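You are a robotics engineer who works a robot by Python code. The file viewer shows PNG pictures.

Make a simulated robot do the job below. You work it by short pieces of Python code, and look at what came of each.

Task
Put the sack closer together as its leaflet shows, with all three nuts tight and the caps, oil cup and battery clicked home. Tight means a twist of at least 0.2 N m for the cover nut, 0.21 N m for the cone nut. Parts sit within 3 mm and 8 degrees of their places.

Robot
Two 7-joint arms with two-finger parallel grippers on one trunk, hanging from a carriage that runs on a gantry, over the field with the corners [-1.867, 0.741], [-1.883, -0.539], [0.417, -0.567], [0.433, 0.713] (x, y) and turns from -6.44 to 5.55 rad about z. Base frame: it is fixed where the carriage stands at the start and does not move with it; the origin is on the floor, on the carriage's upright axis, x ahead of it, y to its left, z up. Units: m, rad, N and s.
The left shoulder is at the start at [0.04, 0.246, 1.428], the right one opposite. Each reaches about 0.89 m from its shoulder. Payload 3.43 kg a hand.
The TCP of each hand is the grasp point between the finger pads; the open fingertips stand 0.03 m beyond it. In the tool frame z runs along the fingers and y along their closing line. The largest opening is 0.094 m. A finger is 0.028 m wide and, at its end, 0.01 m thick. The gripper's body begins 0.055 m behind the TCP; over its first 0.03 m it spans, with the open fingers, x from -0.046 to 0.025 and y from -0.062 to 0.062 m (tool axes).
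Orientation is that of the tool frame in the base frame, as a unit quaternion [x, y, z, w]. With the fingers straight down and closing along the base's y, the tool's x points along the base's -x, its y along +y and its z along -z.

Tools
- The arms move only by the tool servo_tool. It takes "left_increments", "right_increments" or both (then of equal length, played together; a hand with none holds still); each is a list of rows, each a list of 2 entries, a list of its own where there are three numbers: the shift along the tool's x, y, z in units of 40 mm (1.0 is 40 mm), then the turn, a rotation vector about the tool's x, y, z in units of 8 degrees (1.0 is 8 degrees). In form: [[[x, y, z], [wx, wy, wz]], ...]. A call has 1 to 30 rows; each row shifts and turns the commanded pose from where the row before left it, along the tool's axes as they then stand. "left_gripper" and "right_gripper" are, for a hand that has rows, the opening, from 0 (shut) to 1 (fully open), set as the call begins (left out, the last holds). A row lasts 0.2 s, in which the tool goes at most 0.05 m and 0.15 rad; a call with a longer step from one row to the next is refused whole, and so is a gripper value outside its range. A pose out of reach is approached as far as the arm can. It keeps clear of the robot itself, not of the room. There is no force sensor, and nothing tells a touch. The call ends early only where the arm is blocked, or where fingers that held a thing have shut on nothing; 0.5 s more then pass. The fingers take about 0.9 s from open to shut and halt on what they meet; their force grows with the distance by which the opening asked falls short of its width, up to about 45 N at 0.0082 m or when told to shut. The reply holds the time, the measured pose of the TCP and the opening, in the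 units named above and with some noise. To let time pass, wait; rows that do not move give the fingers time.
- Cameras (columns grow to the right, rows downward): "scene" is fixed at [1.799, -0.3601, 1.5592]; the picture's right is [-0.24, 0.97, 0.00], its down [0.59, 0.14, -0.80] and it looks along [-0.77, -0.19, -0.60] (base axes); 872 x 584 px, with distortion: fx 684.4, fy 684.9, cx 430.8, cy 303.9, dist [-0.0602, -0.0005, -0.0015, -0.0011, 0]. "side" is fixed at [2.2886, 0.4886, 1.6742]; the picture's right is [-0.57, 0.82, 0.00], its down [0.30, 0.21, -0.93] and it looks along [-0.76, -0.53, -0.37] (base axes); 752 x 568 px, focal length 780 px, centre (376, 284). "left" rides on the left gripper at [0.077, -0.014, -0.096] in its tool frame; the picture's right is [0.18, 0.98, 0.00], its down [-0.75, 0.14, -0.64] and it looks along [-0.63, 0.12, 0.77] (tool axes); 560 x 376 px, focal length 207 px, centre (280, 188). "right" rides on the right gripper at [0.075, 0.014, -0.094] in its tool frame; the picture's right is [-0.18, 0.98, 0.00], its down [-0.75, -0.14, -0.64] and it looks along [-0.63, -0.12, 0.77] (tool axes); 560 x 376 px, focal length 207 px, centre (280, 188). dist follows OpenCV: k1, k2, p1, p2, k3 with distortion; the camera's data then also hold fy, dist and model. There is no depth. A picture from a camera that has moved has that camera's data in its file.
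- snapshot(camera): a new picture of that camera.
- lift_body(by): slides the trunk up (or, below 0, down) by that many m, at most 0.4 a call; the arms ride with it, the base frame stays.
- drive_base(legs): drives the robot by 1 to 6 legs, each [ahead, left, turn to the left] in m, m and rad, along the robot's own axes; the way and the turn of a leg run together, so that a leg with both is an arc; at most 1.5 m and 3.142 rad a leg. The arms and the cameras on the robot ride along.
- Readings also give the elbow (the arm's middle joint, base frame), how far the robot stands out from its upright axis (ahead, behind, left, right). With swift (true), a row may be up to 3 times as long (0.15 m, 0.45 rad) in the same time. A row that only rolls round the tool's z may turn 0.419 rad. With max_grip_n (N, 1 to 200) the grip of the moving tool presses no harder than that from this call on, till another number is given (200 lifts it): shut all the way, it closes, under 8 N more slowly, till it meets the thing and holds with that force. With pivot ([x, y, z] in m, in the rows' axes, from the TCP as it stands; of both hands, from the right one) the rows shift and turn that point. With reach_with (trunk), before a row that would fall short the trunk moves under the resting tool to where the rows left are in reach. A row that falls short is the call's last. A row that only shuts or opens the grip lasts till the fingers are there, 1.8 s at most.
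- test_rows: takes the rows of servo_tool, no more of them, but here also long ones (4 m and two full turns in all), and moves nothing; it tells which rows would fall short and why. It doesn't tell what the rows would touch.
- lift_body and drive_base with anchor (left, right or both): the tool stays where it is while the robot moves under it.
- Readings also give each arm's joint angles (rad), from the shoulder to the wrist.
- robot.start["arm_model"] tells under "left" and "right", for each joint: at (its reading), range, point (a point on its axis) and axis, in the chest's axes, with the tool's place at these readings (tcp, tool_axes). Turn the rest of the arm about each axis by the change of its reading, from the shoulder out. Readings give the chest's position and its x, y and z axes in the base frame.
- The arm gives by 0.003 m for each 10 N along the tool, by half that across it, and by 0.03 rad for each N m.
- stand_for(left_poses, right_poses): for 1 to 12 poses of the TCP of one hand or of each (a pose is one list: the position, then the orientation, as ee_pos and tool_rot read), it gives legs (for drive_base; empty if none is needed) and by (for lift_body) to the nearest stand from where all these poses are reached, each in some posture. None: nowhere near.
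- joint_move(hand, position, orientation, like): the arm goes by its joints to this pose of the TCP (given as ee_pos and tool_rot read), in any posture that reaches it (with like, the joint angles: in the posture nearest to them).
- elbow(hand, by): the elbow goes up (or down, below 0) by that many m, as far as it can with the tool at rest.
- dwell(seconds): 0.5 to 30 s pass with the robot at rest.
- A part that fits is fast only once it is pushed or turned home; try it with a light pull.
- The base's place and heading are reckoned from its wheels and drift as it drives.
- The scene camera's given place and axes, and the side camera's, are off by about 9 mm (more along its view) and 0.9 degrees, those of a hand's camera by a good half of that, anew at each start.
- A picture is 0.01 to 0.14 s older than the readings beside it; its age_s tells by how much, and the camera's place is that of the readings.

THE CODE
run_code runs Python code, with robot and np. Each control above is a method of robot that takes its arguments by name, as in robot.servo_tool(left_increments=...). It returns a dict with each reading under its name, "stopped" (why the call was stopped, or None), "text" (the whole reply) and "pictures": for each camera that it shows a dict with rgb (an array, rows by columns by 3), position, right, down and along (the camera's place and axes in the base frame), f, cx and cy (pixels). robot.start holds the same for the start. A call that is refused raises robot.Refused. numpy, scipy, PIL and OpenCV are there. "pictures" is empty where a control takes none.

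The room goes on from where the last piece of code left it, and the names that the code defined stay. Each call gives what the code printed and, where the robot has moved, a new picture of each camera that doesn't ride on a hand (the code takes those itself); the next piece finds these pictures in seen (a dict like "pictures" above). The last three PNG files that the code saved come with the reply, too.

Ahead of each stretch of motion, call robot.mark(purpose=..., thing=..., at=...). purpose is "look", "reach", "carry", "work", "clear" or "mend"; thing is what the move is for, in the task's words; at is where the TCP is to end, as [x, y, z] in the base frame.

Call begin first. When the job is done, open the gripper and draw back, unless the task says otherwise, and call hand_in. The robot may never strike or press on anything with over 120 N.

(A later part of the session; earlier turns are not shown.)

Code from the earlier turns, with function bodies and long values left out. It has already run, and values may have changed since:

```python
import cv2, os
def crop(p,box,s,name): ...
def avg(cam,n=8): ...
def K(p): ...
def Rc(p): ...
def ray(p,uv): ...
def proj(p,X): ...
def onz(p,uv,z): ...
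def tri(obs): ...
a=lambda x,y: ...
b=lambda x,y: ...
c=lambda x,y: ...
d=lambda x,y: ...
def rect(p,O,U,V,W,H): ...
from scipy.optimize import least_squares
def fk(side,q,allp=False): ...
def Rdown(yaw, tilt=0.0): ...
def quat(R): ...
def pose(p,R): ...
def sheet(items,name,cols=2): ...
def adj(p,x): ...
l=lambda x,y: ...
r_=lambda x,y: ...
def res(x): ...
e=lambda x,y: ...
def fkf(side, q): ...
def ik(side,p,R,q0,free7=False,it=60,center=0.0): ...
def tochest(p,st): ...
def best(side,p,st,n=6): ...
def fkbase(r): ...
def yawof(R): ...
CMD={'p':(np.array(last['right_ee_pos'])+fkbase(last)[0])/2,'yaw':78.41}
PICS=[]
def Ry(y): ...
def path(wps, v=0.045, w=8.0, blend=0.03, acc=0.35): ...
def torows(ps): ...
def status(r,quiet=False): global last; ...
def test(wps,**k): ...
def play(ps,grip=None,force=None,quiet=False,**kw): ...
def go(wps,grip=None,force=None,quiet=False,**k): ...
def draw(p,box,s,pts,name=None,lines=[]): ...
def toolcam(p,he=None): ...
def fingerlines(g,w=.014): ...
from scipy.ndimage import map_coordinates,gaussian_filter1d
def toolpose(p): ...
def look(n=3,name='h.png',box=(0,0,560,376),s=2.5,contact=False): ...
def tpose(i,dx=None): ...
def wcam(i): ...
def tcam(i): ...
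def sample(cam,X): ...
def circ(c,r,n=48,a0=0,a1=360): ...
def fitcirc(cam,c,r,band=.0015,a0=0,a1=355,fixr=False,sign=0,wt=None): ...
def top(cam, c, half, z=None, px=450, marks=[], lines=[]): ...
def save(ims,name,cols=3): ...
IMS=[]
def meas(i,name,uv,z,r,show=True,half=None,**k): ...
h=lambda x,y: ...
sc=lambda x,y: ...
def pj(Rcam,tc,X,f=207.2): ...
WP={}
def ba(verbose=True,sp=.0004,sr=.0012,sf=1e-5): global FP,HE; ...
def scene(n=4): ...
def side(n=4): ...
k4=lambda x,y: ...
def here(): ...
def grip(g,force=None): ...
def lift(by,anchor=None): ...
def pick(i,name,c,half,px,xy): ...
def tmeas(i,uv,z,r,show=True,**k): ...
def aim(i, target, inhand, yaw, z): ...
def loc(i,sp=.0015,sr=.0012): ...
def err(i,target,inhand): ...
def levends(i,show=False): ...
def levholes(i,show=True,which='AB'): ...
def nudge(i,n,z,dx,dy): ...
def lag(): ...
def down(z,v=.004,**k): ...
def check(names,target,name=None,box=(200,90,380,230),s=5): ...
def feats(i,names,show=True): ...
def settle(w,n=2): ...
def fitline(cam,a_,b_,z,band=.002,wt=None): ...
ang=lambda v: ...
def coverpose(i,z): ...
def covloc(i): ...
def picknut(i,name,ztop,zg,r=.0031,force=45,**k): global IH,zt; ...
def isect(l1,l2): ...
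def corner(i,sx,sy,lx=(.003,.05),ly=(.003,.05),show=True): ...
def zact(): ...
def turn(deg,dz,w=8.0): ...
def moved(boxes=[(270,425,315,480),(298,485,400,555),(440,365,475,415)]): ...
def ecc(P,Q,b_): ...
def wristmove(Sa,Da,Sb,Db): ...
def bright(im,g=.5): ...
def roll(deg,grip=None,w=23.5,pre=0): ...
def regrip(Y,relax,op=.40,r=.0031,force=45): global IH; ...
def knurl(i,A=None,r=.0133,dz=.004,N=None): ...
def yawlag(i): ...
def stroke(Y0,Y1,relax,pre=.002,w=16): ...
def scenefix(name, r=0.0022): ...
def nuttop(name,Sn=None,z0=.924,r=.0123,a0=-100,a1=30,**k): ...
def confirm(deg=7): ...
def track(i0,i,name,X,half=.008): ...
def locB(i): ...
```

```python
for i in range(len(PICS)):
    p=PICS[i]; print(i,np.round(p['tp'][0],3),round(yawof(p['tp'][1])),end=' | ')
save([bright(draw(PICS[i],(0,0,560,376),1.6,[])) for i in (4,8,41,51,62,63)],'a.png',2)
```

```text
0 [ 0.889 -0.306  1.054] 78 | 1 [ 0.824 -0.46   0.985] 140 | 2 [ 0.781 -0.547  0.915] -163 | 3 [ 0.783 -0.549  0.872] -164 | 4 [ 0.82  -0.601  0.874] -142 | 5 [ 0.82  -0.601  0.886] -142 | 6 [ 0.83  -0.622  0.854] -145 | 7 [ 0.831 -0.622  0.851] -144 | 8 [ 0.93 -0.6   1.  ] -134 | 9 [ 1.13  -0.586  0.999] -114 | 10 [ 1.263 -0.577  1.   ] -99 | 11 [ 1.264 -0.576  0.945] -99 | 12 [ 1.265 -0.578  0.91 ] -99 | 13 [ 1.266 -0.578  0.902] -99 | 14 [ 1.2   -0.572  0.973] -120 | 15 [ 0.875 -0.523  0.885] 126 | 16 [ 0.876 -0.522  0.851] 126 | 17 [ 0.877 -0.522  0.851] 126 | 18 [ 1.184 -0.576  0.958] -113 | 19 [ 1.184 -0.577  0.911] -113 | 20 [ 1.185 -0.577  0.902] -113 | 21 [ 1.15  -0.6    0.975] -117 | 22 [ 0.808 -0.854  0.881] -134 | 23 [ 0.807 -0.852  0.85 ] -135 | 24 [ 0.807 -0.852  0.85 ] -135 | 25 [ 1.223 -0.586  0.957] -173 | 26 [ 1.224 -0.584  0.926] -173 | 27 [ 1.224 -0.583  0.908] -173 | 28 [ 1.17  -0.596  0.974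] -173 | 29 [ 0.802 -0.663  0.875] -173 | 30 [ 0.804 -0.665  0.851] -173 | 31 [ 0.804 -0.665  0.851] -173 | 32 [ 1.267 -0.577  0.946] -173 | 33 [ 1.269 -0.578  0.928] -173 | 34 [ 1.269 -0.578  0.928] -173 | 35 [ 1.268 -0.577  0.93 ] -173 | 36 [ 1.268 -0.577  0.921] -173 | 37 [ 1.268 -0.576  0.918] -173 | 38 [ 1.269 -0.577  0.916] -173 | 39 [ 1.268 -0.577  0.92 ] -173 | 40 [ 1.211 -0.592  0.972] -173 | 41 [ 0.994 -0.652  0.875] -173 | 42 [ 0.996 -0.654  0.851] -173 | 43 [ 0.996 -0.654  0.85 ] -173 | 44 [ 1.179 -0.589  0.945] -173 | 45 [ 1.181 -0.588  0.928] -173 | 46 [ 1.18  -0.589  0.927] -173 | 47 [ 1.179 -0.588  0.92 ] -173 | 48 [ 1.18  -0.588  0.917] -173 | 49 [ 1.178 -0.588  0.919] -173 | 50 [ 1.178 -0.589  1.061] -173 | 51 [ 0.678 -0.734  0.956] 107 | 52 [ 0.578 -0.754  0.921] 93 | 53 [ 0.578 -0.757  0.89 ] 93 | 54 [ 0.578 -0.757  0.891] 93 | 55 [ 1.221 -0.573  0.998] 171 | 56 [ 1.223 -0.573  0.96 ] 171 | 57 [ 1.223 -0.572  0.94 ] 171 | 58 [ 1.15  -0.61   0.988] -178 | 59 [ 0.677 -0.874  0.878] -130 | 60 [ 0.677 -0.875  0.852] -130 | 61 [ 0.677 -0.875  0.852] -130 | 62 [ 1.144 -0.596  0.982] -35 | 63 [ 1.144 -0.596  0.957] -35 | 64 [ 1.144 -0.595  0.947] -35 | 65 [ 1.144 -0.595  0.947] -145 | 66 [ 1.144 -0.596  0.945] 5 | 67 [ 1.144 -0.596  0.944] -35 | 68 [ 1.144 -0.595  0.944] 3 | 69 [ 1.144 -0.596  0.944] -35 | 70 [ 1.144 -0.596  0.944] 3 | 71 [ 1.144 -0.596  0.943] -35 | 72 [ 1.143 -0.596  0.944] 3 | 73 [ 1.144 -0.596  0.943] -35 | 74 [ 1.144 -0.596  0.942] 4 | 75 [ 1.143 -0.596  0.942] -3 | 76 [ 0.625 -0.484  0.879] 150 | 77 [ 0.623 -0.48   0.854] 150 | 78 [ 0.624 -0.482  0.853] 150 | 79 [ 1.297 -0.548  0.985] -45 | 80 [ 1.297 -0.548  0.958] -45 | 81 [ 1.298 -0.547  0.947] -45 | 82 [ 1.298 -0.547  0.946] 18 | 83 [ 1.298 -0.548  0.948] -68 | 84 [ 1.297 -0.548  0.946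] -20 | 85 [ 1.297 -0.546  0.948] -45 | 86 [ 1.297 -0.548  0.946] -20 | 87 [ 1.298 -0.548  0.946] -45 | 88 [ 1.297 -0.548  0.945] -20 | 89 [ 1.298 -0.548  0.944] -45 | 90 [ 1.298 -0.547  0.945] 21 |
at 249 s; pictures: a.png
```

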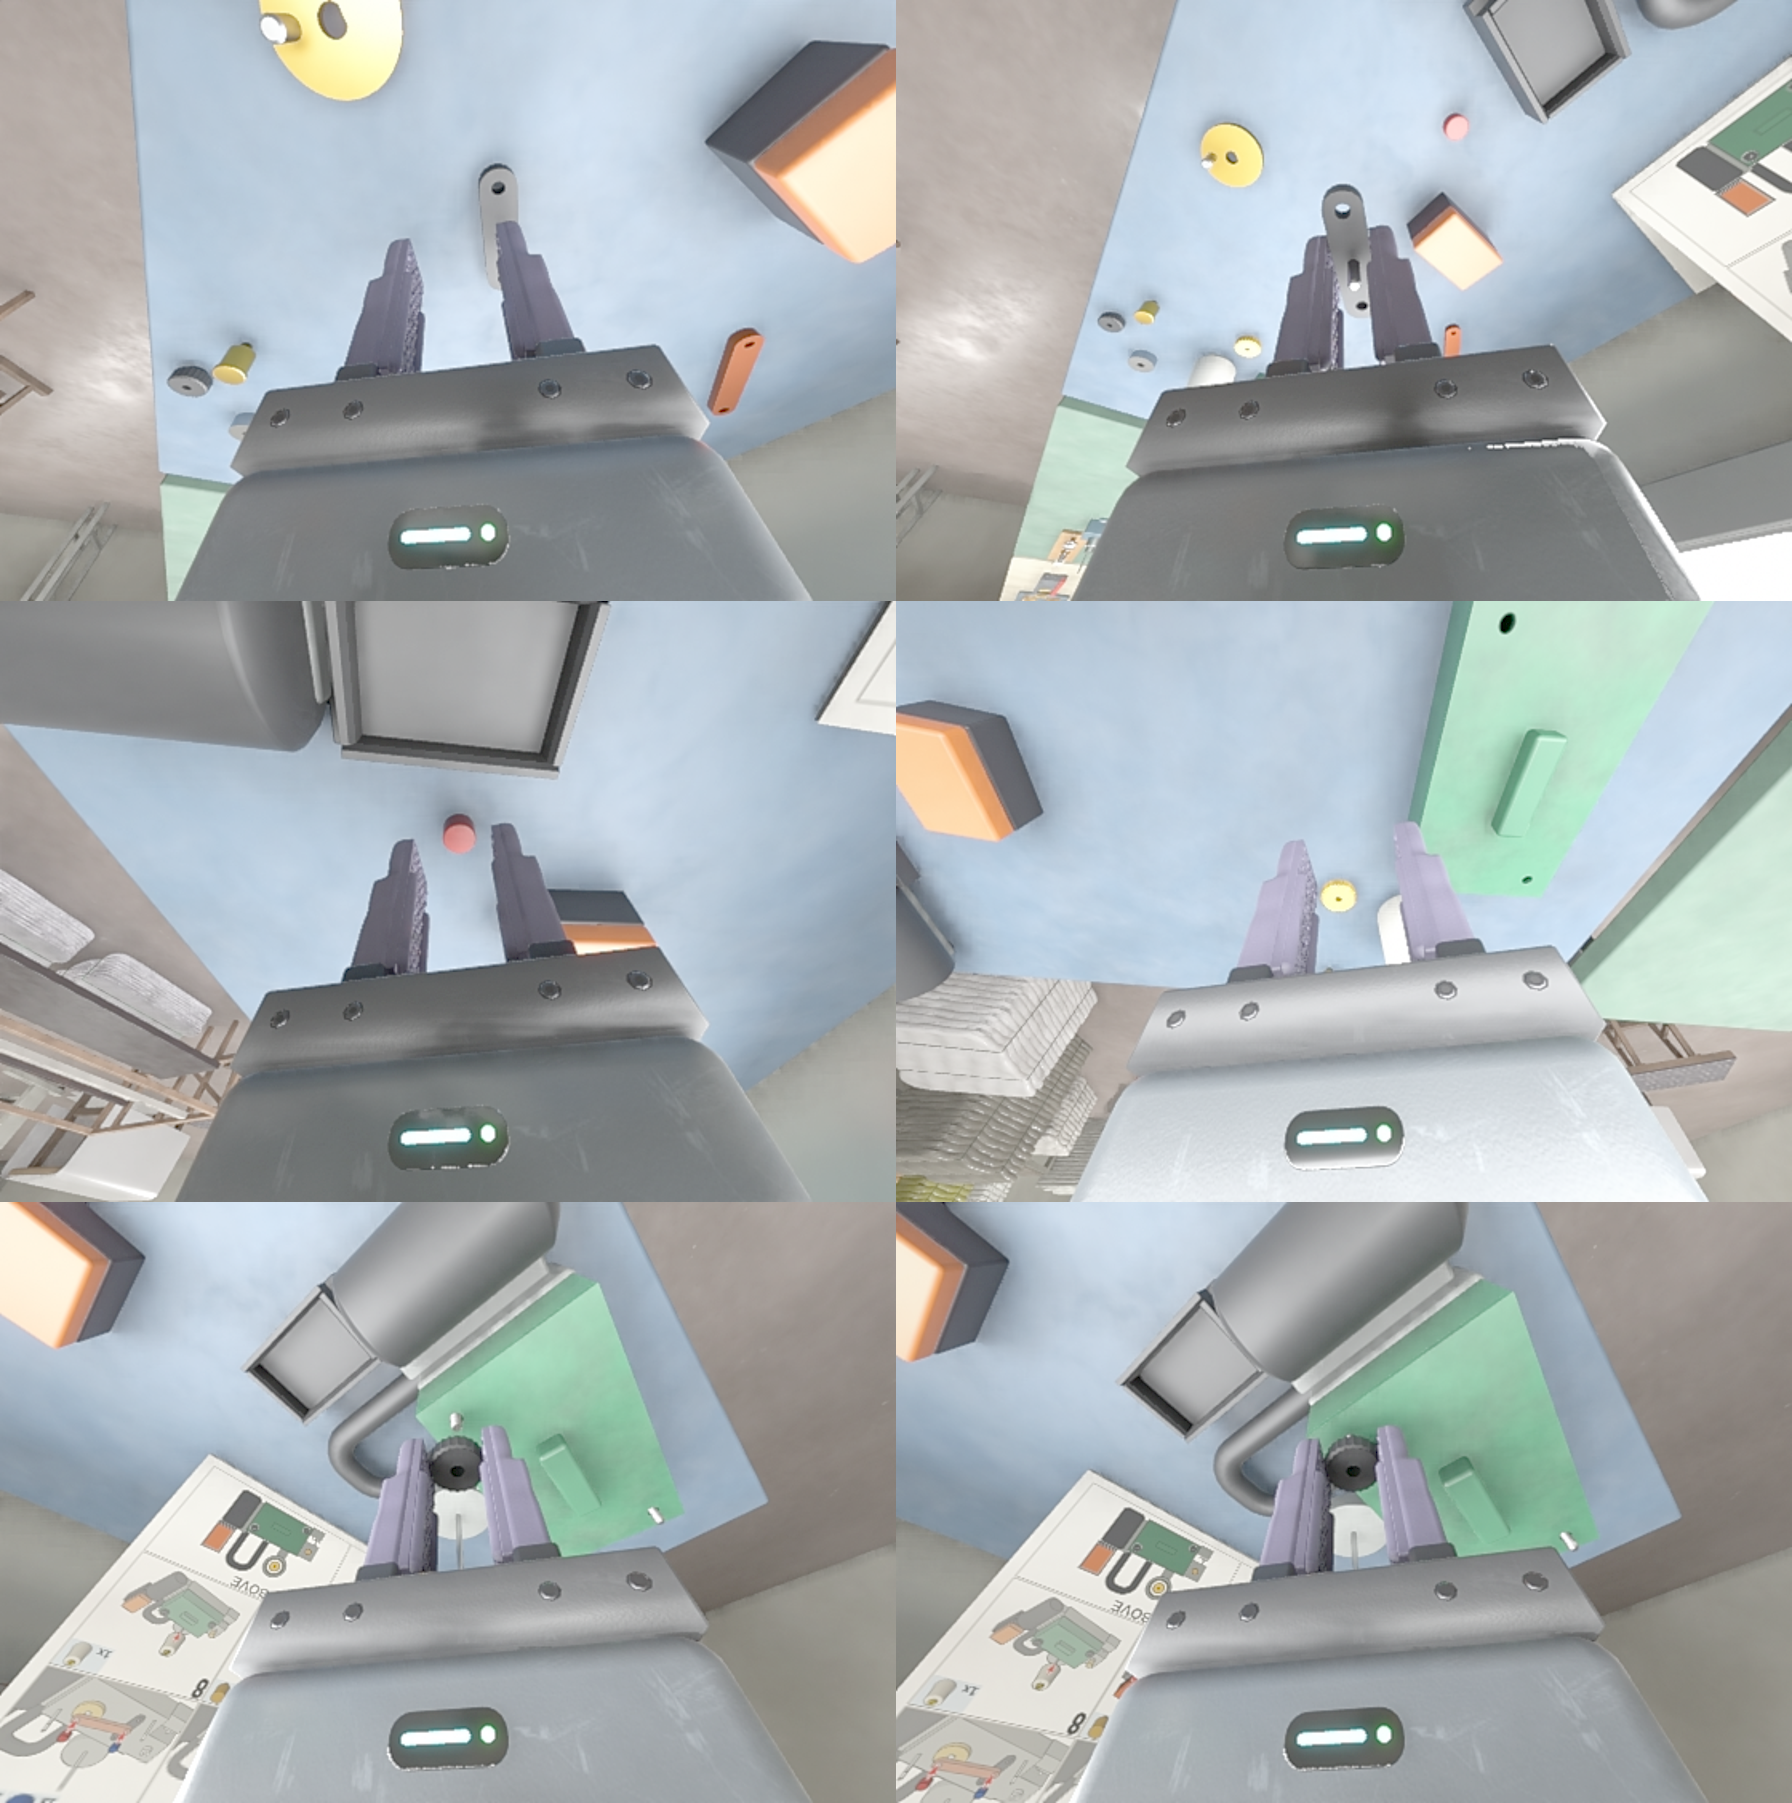

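```python
print({k:np.round(v,4).tolist() for k,v in WP.items()})
save([top(wcam(i),[1.062,-.668,.852],.055,px=600) for i in (8,41,42,62,64,66,74,82,90)],'a.png',3)
```

```text
{'levA': [0.8072, -0.542, 0.8267], 'levB': [0.7562, -0.557, 0.8267], 'levP': [0.7821, -0.5496, 0.8442], 'blue': [0.803, -0.6646, 0.8301], 'nutL': [0.6767, -0.8743, 0.8323], 'crO': [0.877, -0.5228, 0.8265], 'covh1': [0.6163, -0.8271, 0.858], 'crP': [0.8678, -0.5102, 0.8436], 'crH': [0.8766, -0.5228, 0.8265], 'levA3': [0.8524, -0.6075, 0.8267], 'nutR': [0.6242, -0.4825, 0.8323], 'oil': [0.6724, -0.5135, 0.843], 'shaft': [1.1847, -0.5749, 0.8762], 'sock': [1.3304, -0.6154, 0.8778], 'studA': [1.144, -0.5962, 0.9208], 'p2': [1.2697, -0.5518, 0.8721], 'studB': [1.2977, -0.5483, 0.9208], 'p1': [1.2607, -0.6051, 0.871], 'plate': [1.2468, -0.693, 0.8377], 'LA': [1.2698, -0.5518, 0.8766], 'LB': [1.2612, -0.6042, 0.8766], 'link2': [0.8386, -0.8213, 0.8267], 'link1': [0.7773, -0.8835, 0.8267], 'LP': [1.2658, -0.5784, 0.8936], 'spin': [1.2468, -0.693, 0.933], 'disc': [1.1854, -0.5743, 0.8774], 'LP2': [1.266, -0.5781, 0.8936], 'red': [0.9959, -0.6534, 0.8295], 'CP3': [1.1787, -0.5888, 0.8928], 'covh2': [0.5379, -0.6865, 0.858], 'cnut': [0.6757, -0.6295, 0.8318], 'c-1-1': [1.1262, -0.6117, 0.9085], 'c-1+1': [1.1433, -0.5049, 0.9085], 'c+1+1': [1.3172, -0.533, 0.9085], 'hd': [1.2504, -0.5751, 0.921]}
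at 249 s; pictures: a.png
```

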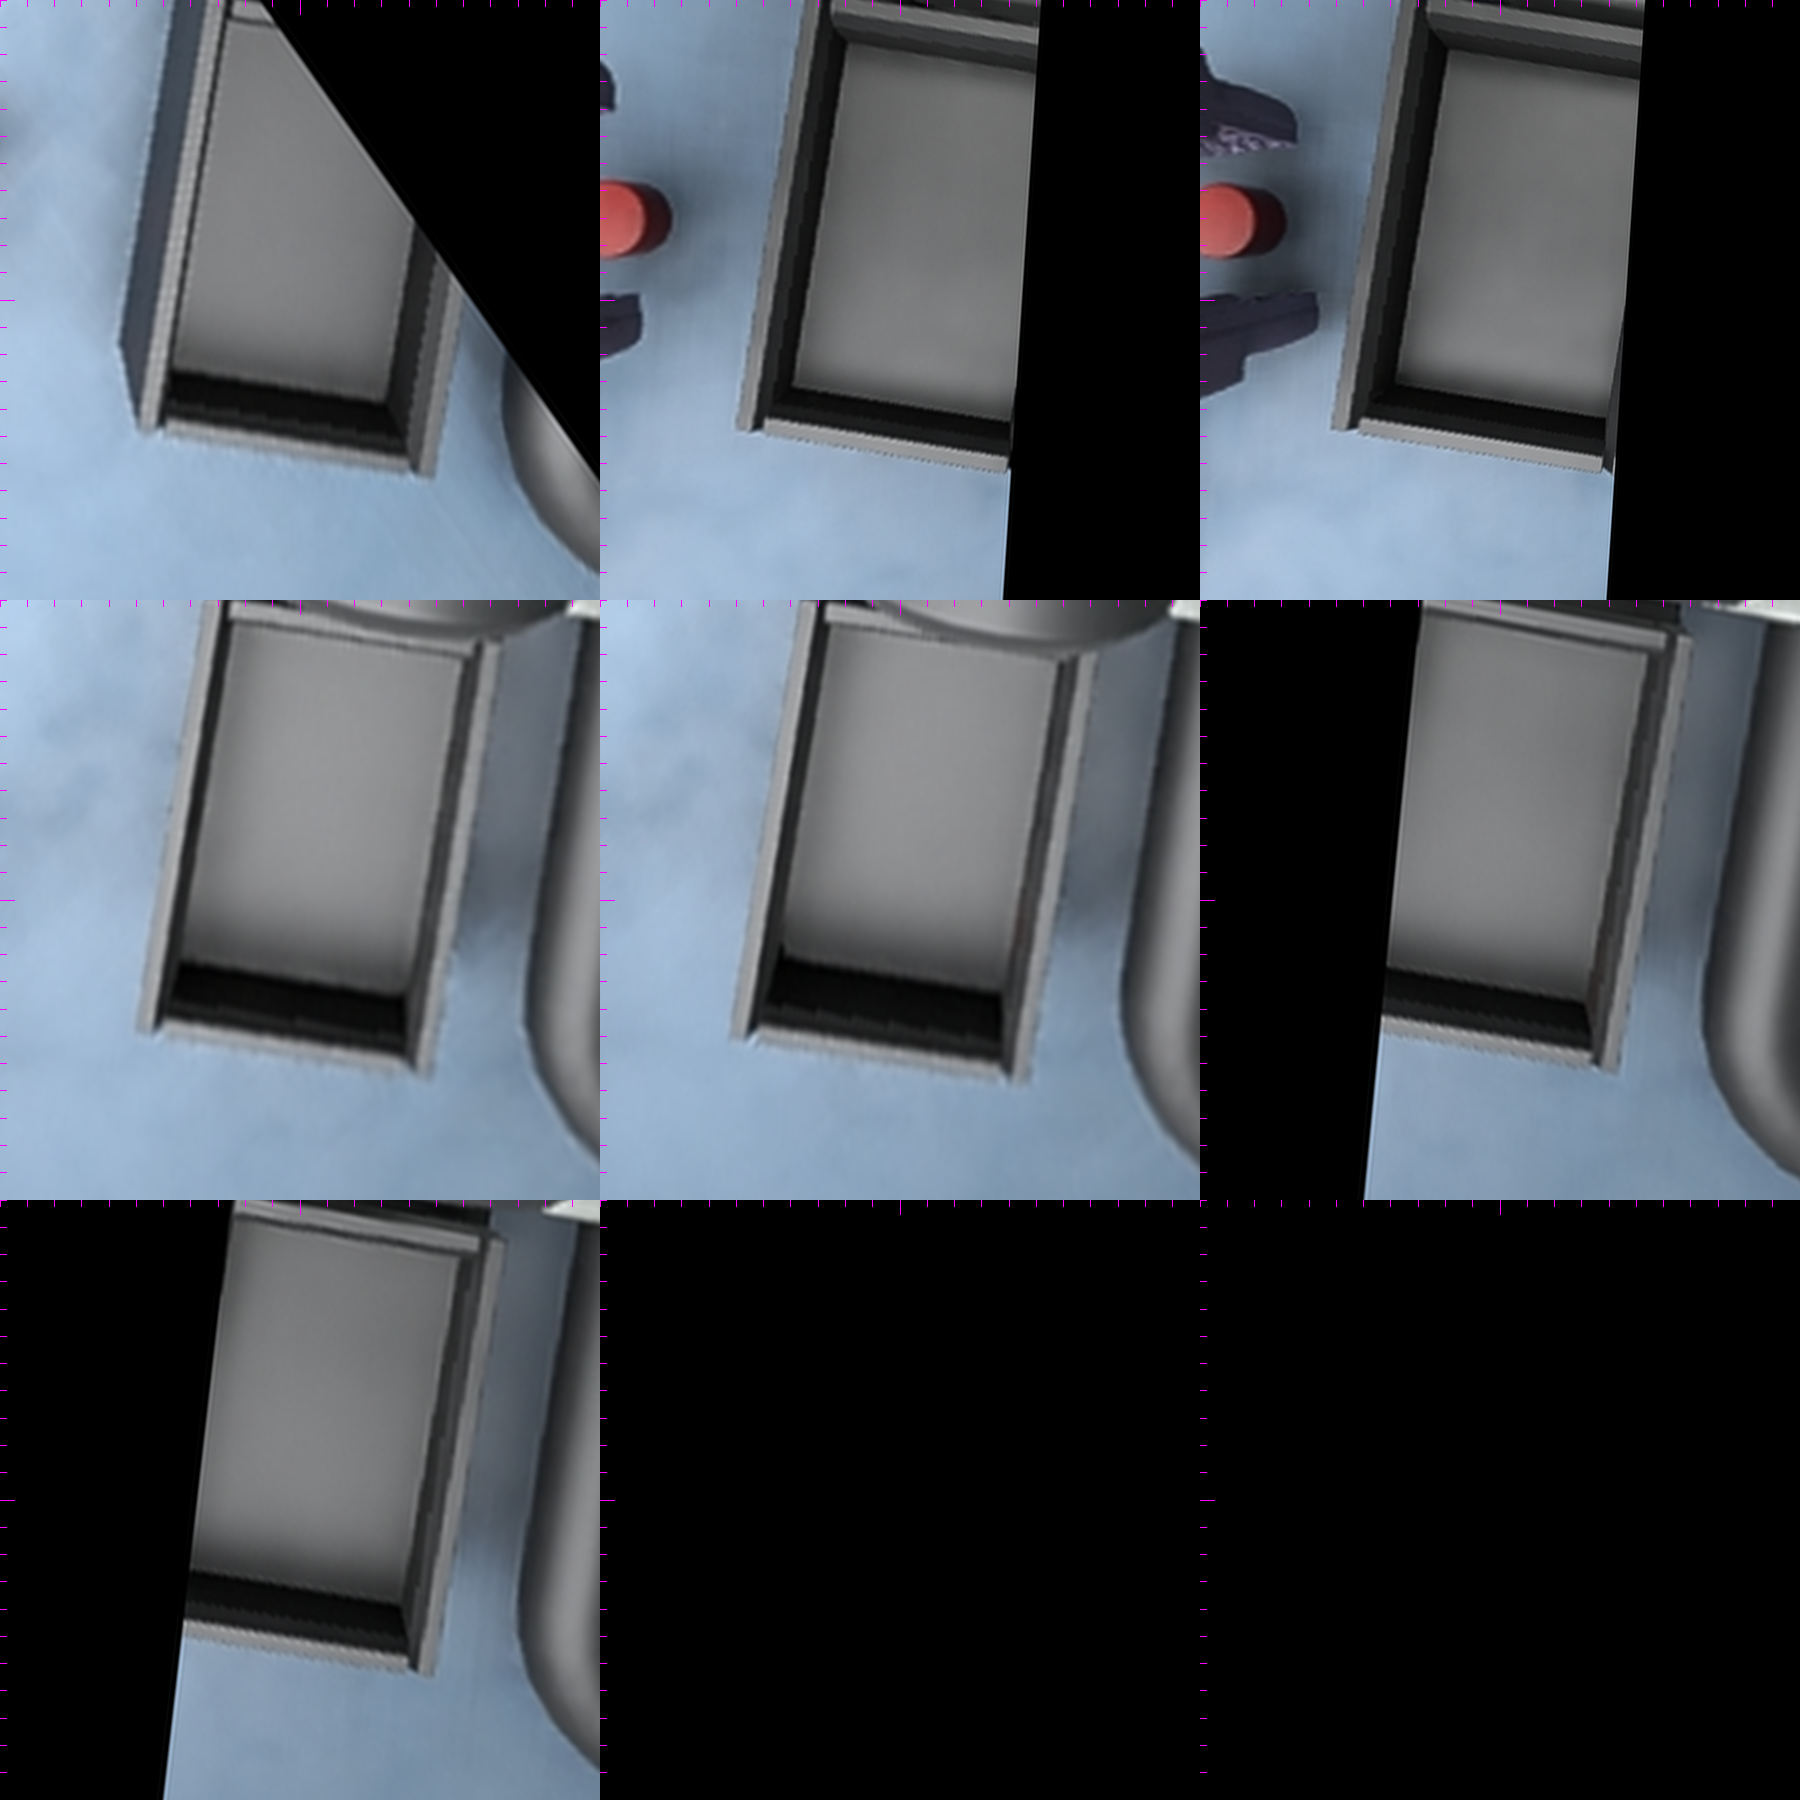

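```python
def edgepts(cam,A,B,n=24,band=2.5,wt=None):
    # strongest edge across the projected segment; wt: colour weights of the gradient toward the segment's left in the plan
    t=np.linspace(0,1,n)[:,None]; U=proj(cam,A+t*(B-A)); d_=U[-1]-U[0]; d_/=np.linalg.norm(d_); nn=np.array([d_[1],-d_[0]])
    H,W=cam['rgb'].shape[:2]; ok=(U[:,0]>4)&(U[:,0]<W-4)&(U[:,1]>4)&(U[:,1]<H-4); U=U[ok]
    if len(U)<3: return np.zeros((0,2))
    dr=np.linspace(-band,band,41); Q=(U[:,None,:]+dr[None,:,None]*nn-.5).astype(np.float32)
    I=cv2.remap(cam['rgb'].astype(np.float32),Q[...,0],Q[...,1],cv2.INTER_CUBIC); G=gaussian_filter1d(I,3,axis=1,order=1)
    G=np.linalg.norm(G,axis=2) if wt is None else G@np.array(wt,float)
    return U+dr[G[:,2:-2].argmax(1)+2][:,None]*nn
def modelfit(segs,x0,sig,bands=(3,2,1.5),quiet=False):
    # segs(x) -> [(cam,A,B,wt)]
    x=np.array(x0,float);x0=x.copy()
    for band in bands:
        E=[edgepts(c,A,B,band=band,wt=w) for c,A,B,w in segs(x)]
        def f(x,parts=False):
            r=[]
            for (c,A,B,w),e in zip(segs(x),E):
                a_,b_=proj(c,np.array([A,B]));d_=(b_-a_)/np.linalg.norm(b_-a_); r.append((e-a_)@[d_[1],-d_[0]]/.3)
            if parts: return r
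            return np.concatenate(r+[(x-x0)/sig])
        s=least_squares(f,x,x_scale=sig,loss='soft_l1');x=s.x
    if not quiet: print('fit',np.round(x,4),'res px',[round(float(np.median(r))*.3,2) if len(r) else None for r in f(x,True)])
    return x
def rectsides(c,ang,a,b,z,f=.85):
    ex=np.array([np.cos(ang),np.sin(ang),0]);ey=np.array([-ex[1],ex[0],0]);c=np.array([c[0],c[1],z])
    return {'+x':(c+a*ex-f*b*ey,c+a*ex+f*b*ey),'+y':(c+b*ey+f*a*ex,c+b*ey-f*a*ex),'-x':(c-a*ex+f*b*ey,c-a*ex-f*b*ey),'-y':(c-b*ey-f*a*ex,c-b*ey+f*a*ex)}
def rectline(c,ang,a,b,z):
    s=rectsides(c,ang,a,b,z,1); return np.array([s[k][0] for k in('+x','+y','-x','-y','+x')])
CW={i:wcam(i) for i in (8,41,42,62,63,66,74)}
def tsegs(x):
    s=rectsides(x[:2],x[2],x[3],x[4],x[5]);o=[]
    for i,ks in {8:['-x','-y','+x'],41:['-x','-y','+y'],42:['-x','-y','+y'],62:['-x','-y','+x'],63:['-x','-y','+x'],66:['+x','-y','+y'],74:['+x','-y','+y']}.items():
        o+=[(CW[i],*s[k],[-1,-1,-1]) for k in ks]
    return o
TR=modelfit(tsegs,[1.0656,-.656,np.radians(-9.2),.024,.0375,.852],np.array([.003,.003,.02,.003,.003,.003]))
def fsegs(x):
    s=rectsides(x[:2],TR[2],x[2],x[3],x[4]);o=[]
    for i,ks in {8:['-y','+x'],41:['-x','-y','+y'],42:['-x','-y','+y'],62:['-x','-y','+x'],63:['-x','-y','+x'],66:['+x','-y'],74:['+x','-y']}.items():
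        o+=[(CW[i],*s[k],[1,1,1]) for k in ks]
    return o
TF=modelfit(fsegs,[*TR[:2],.022,.0355,.835],np.array([.002,.002,.003,.003,.006]),bands=(5,3,2,1.5))
save([top(CW[i],[1.0656,-.656,.852],.05,px=600,lines=[rectline(TR[:2],*TR[2:]),rectline(TF[:2],TR[2],*TF[2:])]) for i in (8,41,62)]+[top(wcam(i),[.933,-.713,.867],.06,px=600) for i in (4,8,51,62,58,29)],'a.png',3)
```

```text
fit [ 1.0655 -0.6558 -0.1596  0.0244  0.0375  0.853 ] res px [0.28, 0.0, -0.39, 0.28, -0.06, -0.04, -1.0, -0.15, 0.68, 0.15, 0.01, 0.14, -0.17, -0.52, 0.29, 0.52, 0.98, -0.64, -0.54, 0.38, -0.23]
fit [ 1.0654 -0.656   0.0226  0.0353  0.8382] res px [-0.15, 0.14, 0.9, -0.08, -0.37, -0.26, -0.08, 0.23, 0.08, -0.08, 0.12, -0.22, -0.49, 0.27, -0.99, 0.97, -0.28, 0.44]
at 249 s; pictures: a.png
```

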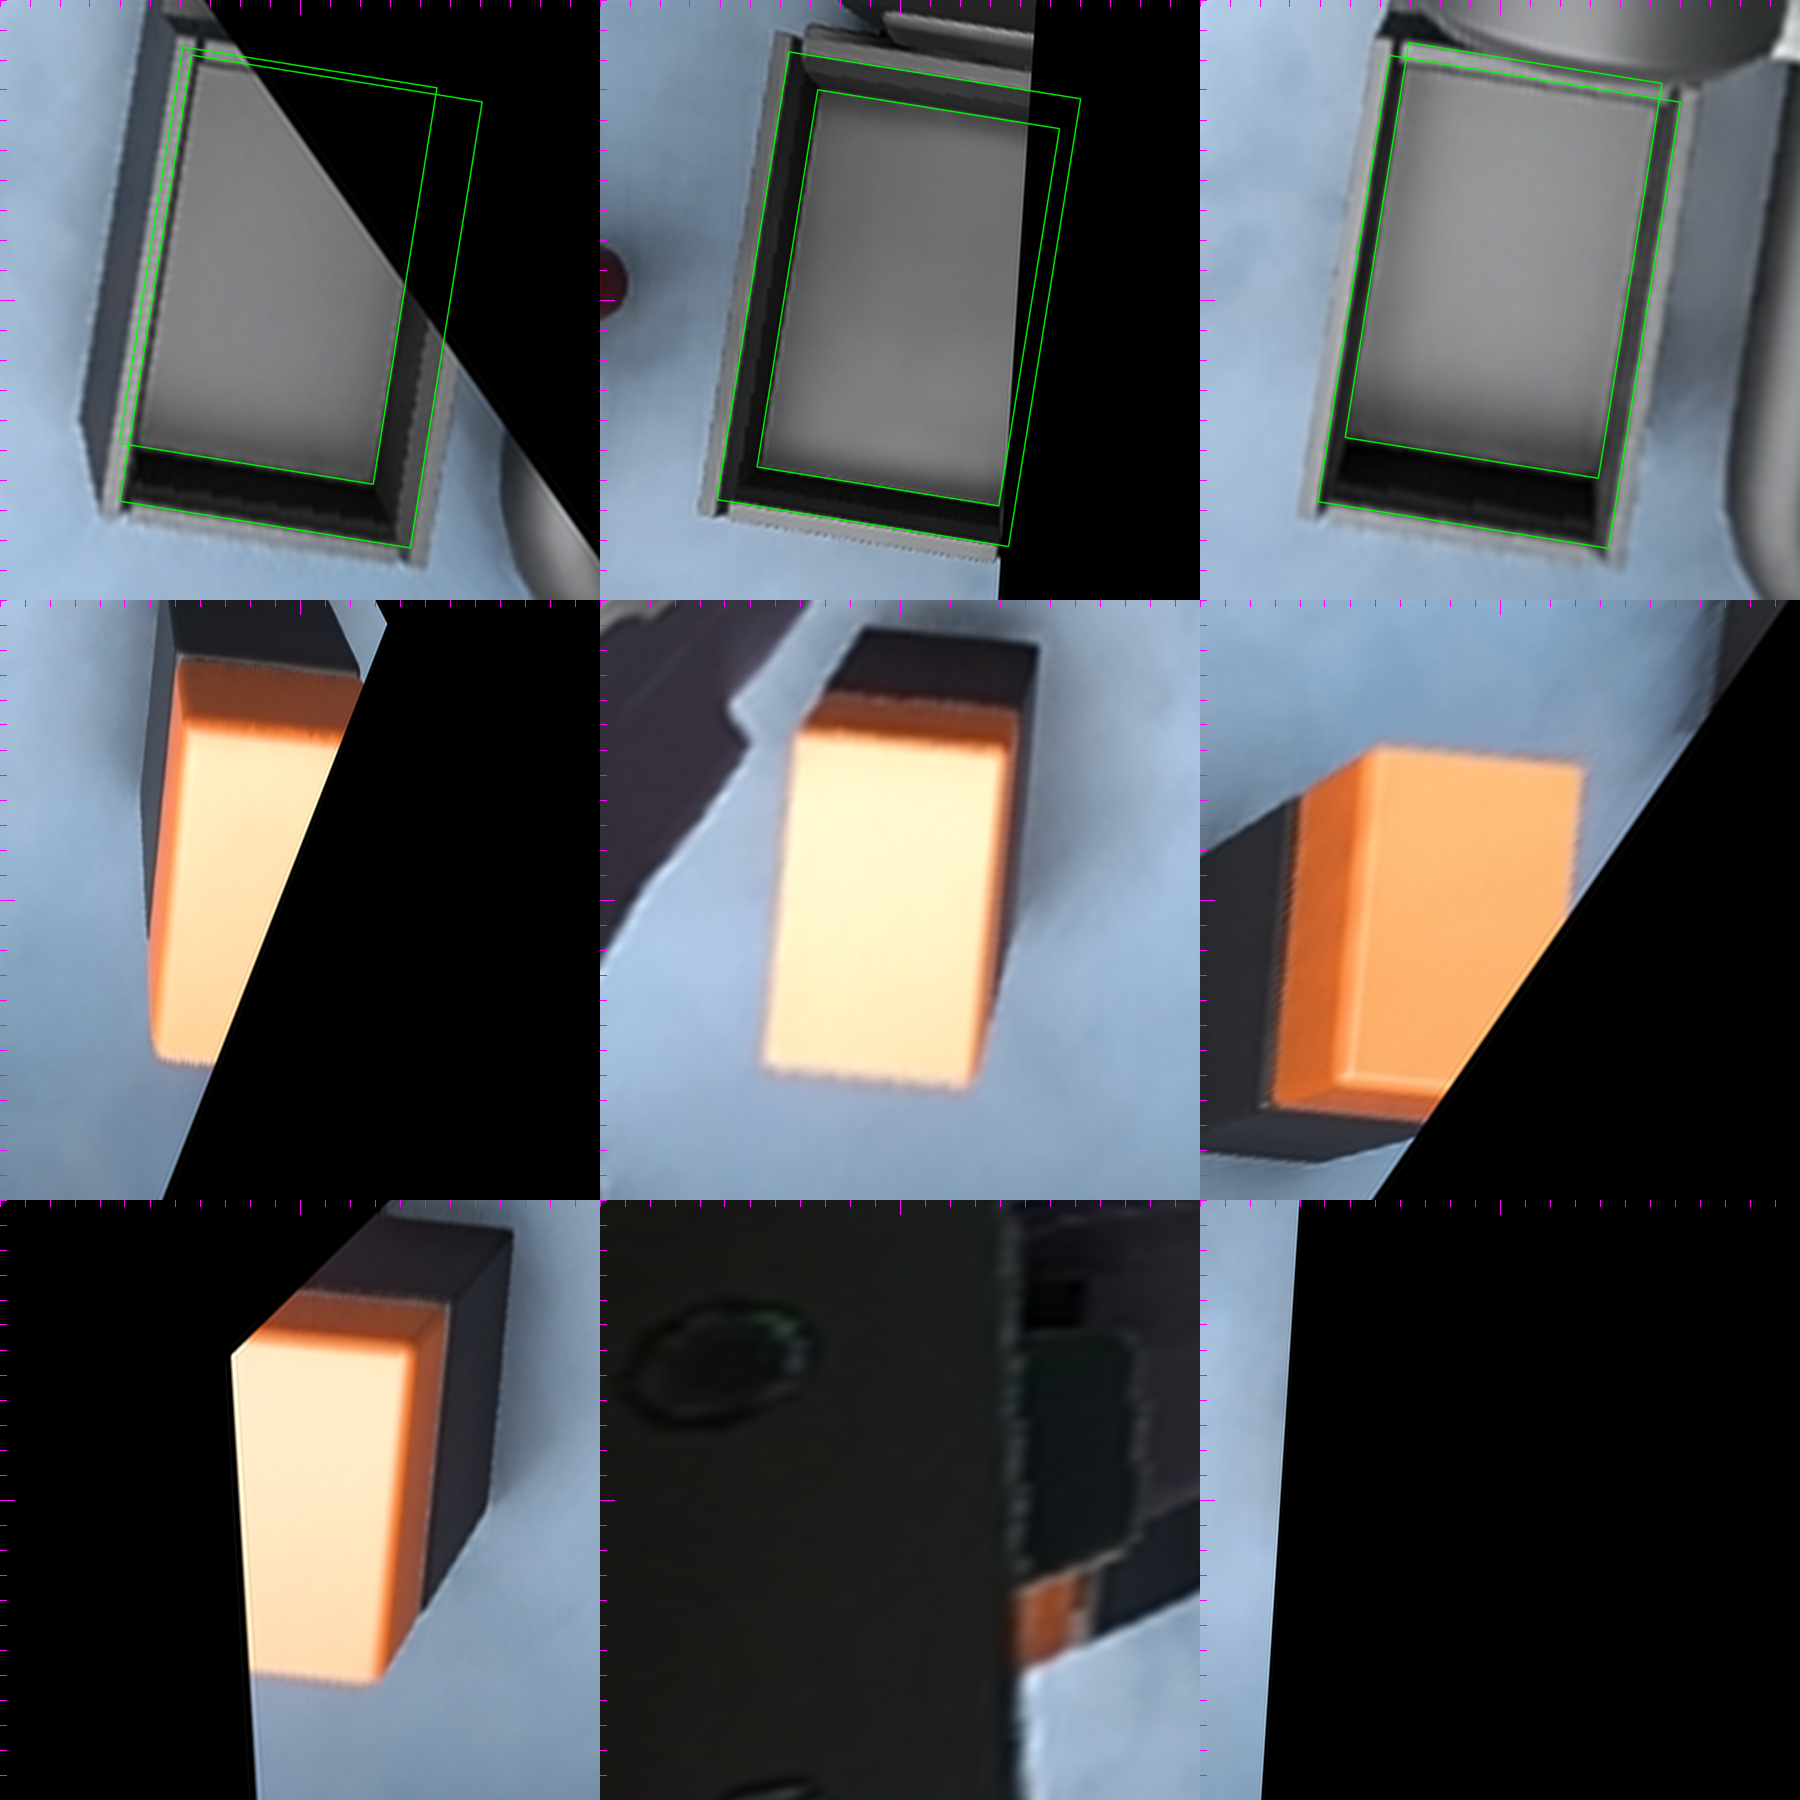

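```python
CW.update({i:wcam(i) for i in (4,5,51,64)})
def bsegs(x):
    lo=rectsides(x[:2],x[2],x[3],x[4],.8195);mi=rectsides(x[:2],x[2],x[5],x[6],x[8]);hi=rectsides(x[:2],x[2],x[5],x[6],x[7]);o=[]
    for i,ks in {4:['+y','-x'],8:['+y','+x'],51:['-x','-y'],62:['+y','+x'],63:['+y','+x']}.items():
        o+=[(CW[i],*lo[k],[-1,-1,-1]) for k in ks]+[(CW[i],*mi[k],[1,0,-1]) for k in ks]+[(CW[i],*hi[k],[1,0,-1]) for k in hi if k not in ks]
    return o
BT=modelfit(bsegs,[.9305,-.7145,np.radians(-5.5),.022,.035,.021,.034,.867,.855],np.array([.003,.003,.02,.003,.003,.003,.003,.003,.003]),bands=(5,3,2,1.5))
print(np.degrees(BT[2]))
def blines(x,z0=.8195): return [rectline(x[:2],x[2],BT[3],BT[4],z0),rectline(x[:2],x[2],BT[5],BT[6],BT[7]-.8195+z0),rectline(x[:2],x[2],BT[5],BT[6],BT[8]-.8195+z0)]
Dn=side(4);u=proj(Dn,np.r_[BT[:2],.85]).astype(int)
save([top(CW[i],[.933,-.713,.867],.07,px=500,lines=blines(BT)) for i in (4,8,51,62)]+[draw(Dn,(u[0]-25,u[1]-25,u[0]+25,u[1]+25),10,[],lines=blines(BT)),draw(PICS[41],(0,0,560,376),.9,[])],'a.png',3)
for Y in (84.5,264.5):
    test([[1.2957,-.5495,.995,20],[.9305,-.7145,.995,Y],[.9305,-.7145,.87,Y]],w=20,v=.08)
```

```text
fit [ 0.9287 -0.7167 -0.0971  0.0215  0.0339  0.0219  0.0347  0.8642  0.8513] res px [0.08, -0.01, 0.0, -0.08, None, -0.54, -0.15, -0.47, -0.32, -0.06, 0.2, -0.11, 0.45, -0.07, -0.42, 0.17, 0.47, -0.15, -0.25, -0.4, -0.06, -0.35, None, 0.22, 0.46, 0.37, 0.43, 0.56, None, None]
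-5.5629333249718425
every row is in reach
every row is in reach
at 249 s; pictures: scene, side, a.png
```

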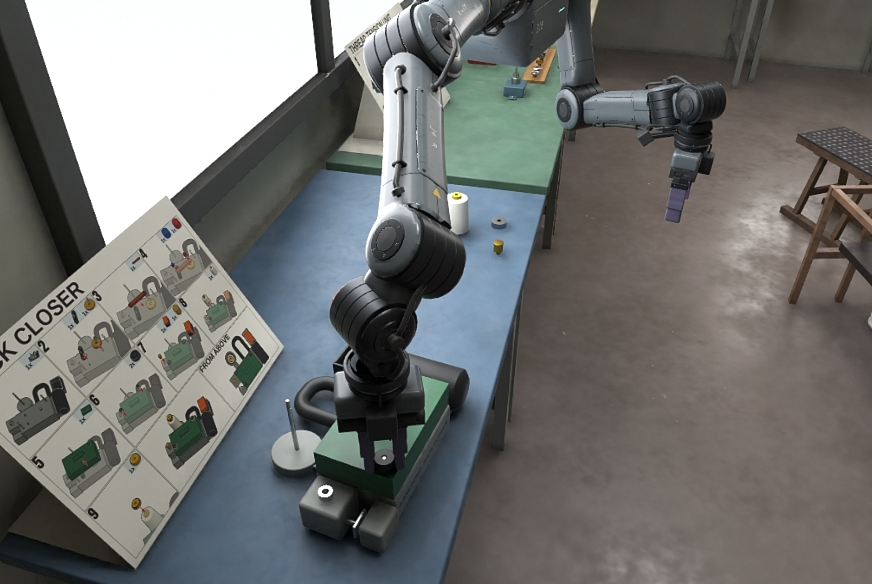

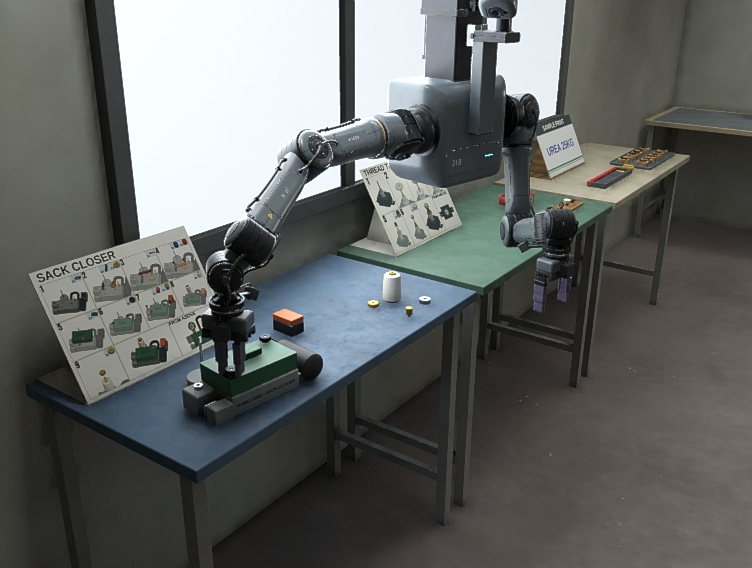

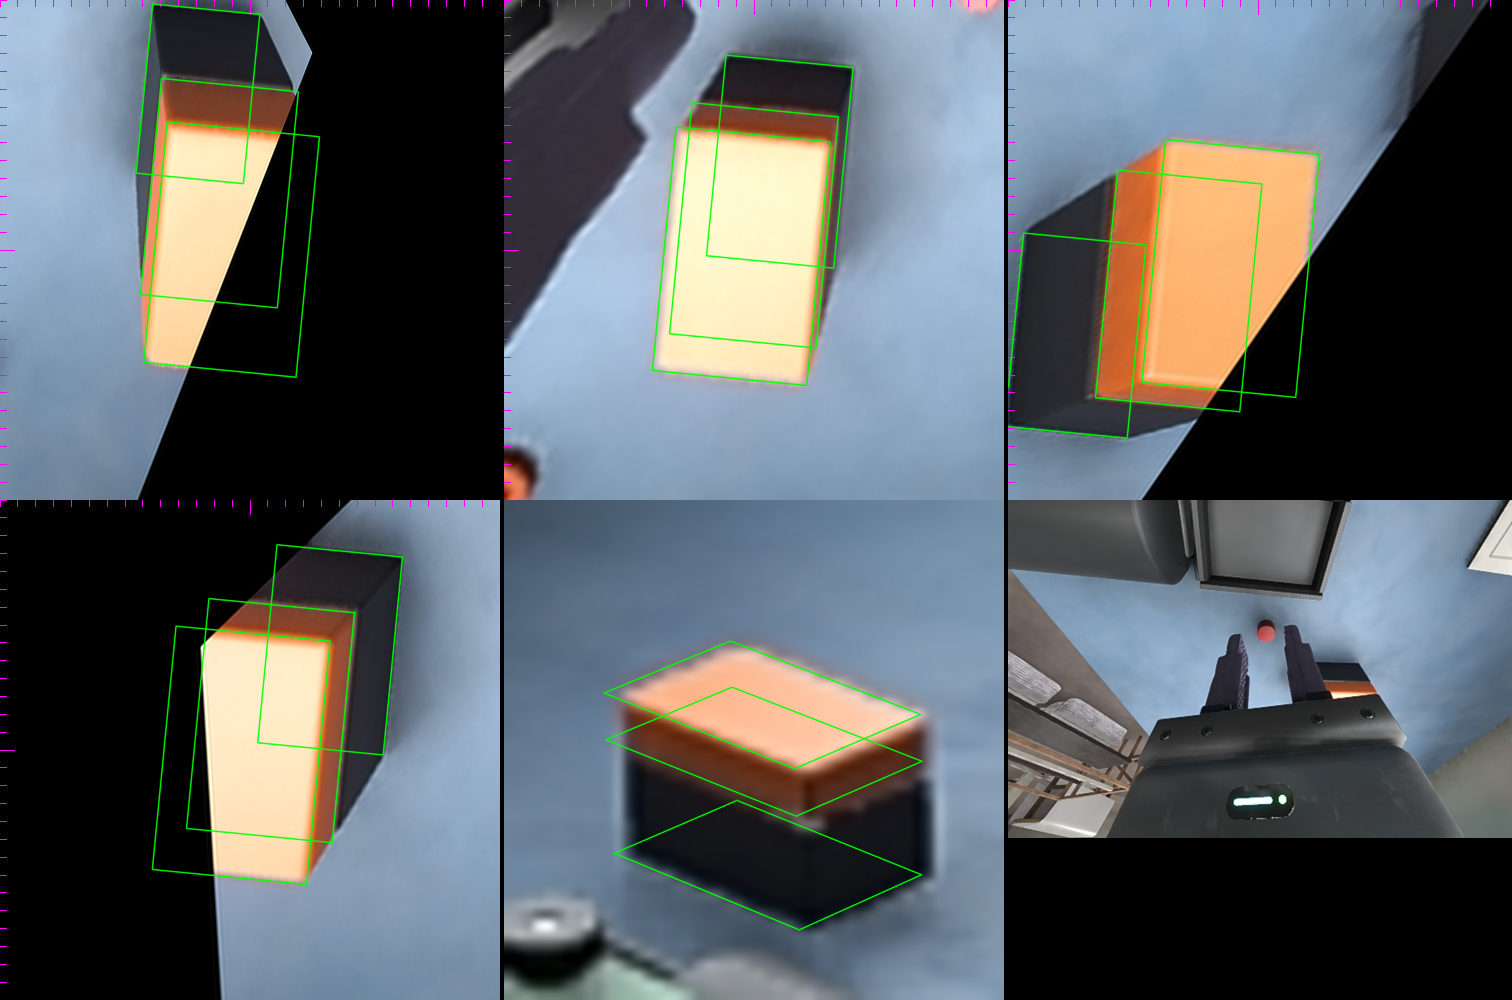

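```python
robot.mark(purpose='clear',thing='cover nut',at=[1.2957,-.5495,1.002])
w=here();w[2]+=.0007
play(np.array([w]*3),grip=.43,quiet=True)
lift(.06)
YB=90+np.degrees(BT[2])
robot.mark(purpose='reach',thing='battery',at=[float(BT[0]),float(BT[1]),.873])
go([[BT[0]-.001,BT[1],1.0,YB],[BT[0]-.001,BT[1],.905,YB]],grip=.66,blend=.05)
i=look()['id']
IMS.clear();Sn=scene(4);nuttop('studA',Sn,z0=.923);nuttop('studB',Sn,z0=.923);moved()
save(IMS+[top(wcam(i),[*BT[:2],.8645],.06,px=500,lines=blines(BT))],'a.png')
```

```text
!! ["right joints allow a turn about the tool's z of: [1.047, -6.283]"]
t 251.5 cmd [ 1.2957 -0.5495  1.0026] 20.0 meas-cmd mm [ 1.1  1.5 -0.2] fk [1.8 1.3 0.7] rot deg [-0.13  0.09 -0.08] grip 0.04 
   q [-0.899, 1.696, -0.026, 0.707, -0.918, 0.717, 2.04] chest z 1.3605 stopped None
t 255.5 cmd [ 0.9277 -0.7167  0.905 ] 84.4 meas-cmd mm [-2.   2.4  0.8] fk [0.5 4.2 1.3] rot deg [ 0.24 -0.09 -0.03] grip 0.062 
   q [-0.082, 1.894, -1.848, 2.105, 0.356, -0.178, 1.307] chest z 1.3609 stopped None
   !! ["right joints allow a turn about the tool's z of: [1.745, -4.363]"]
pic 91
   nut top z 0.9228 (miss 0.31 mm)
   nut top z 0.9231 (miss 0.86 mm)
   machine shift px [array([0.11, 0.02], dtype=float32), array([ 0.3 , -0.01], dtype=float32), array([ 0.12, -0.02], dtype=float32)]
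at 255 s; pictures: scene, side, h.png, a.png
```

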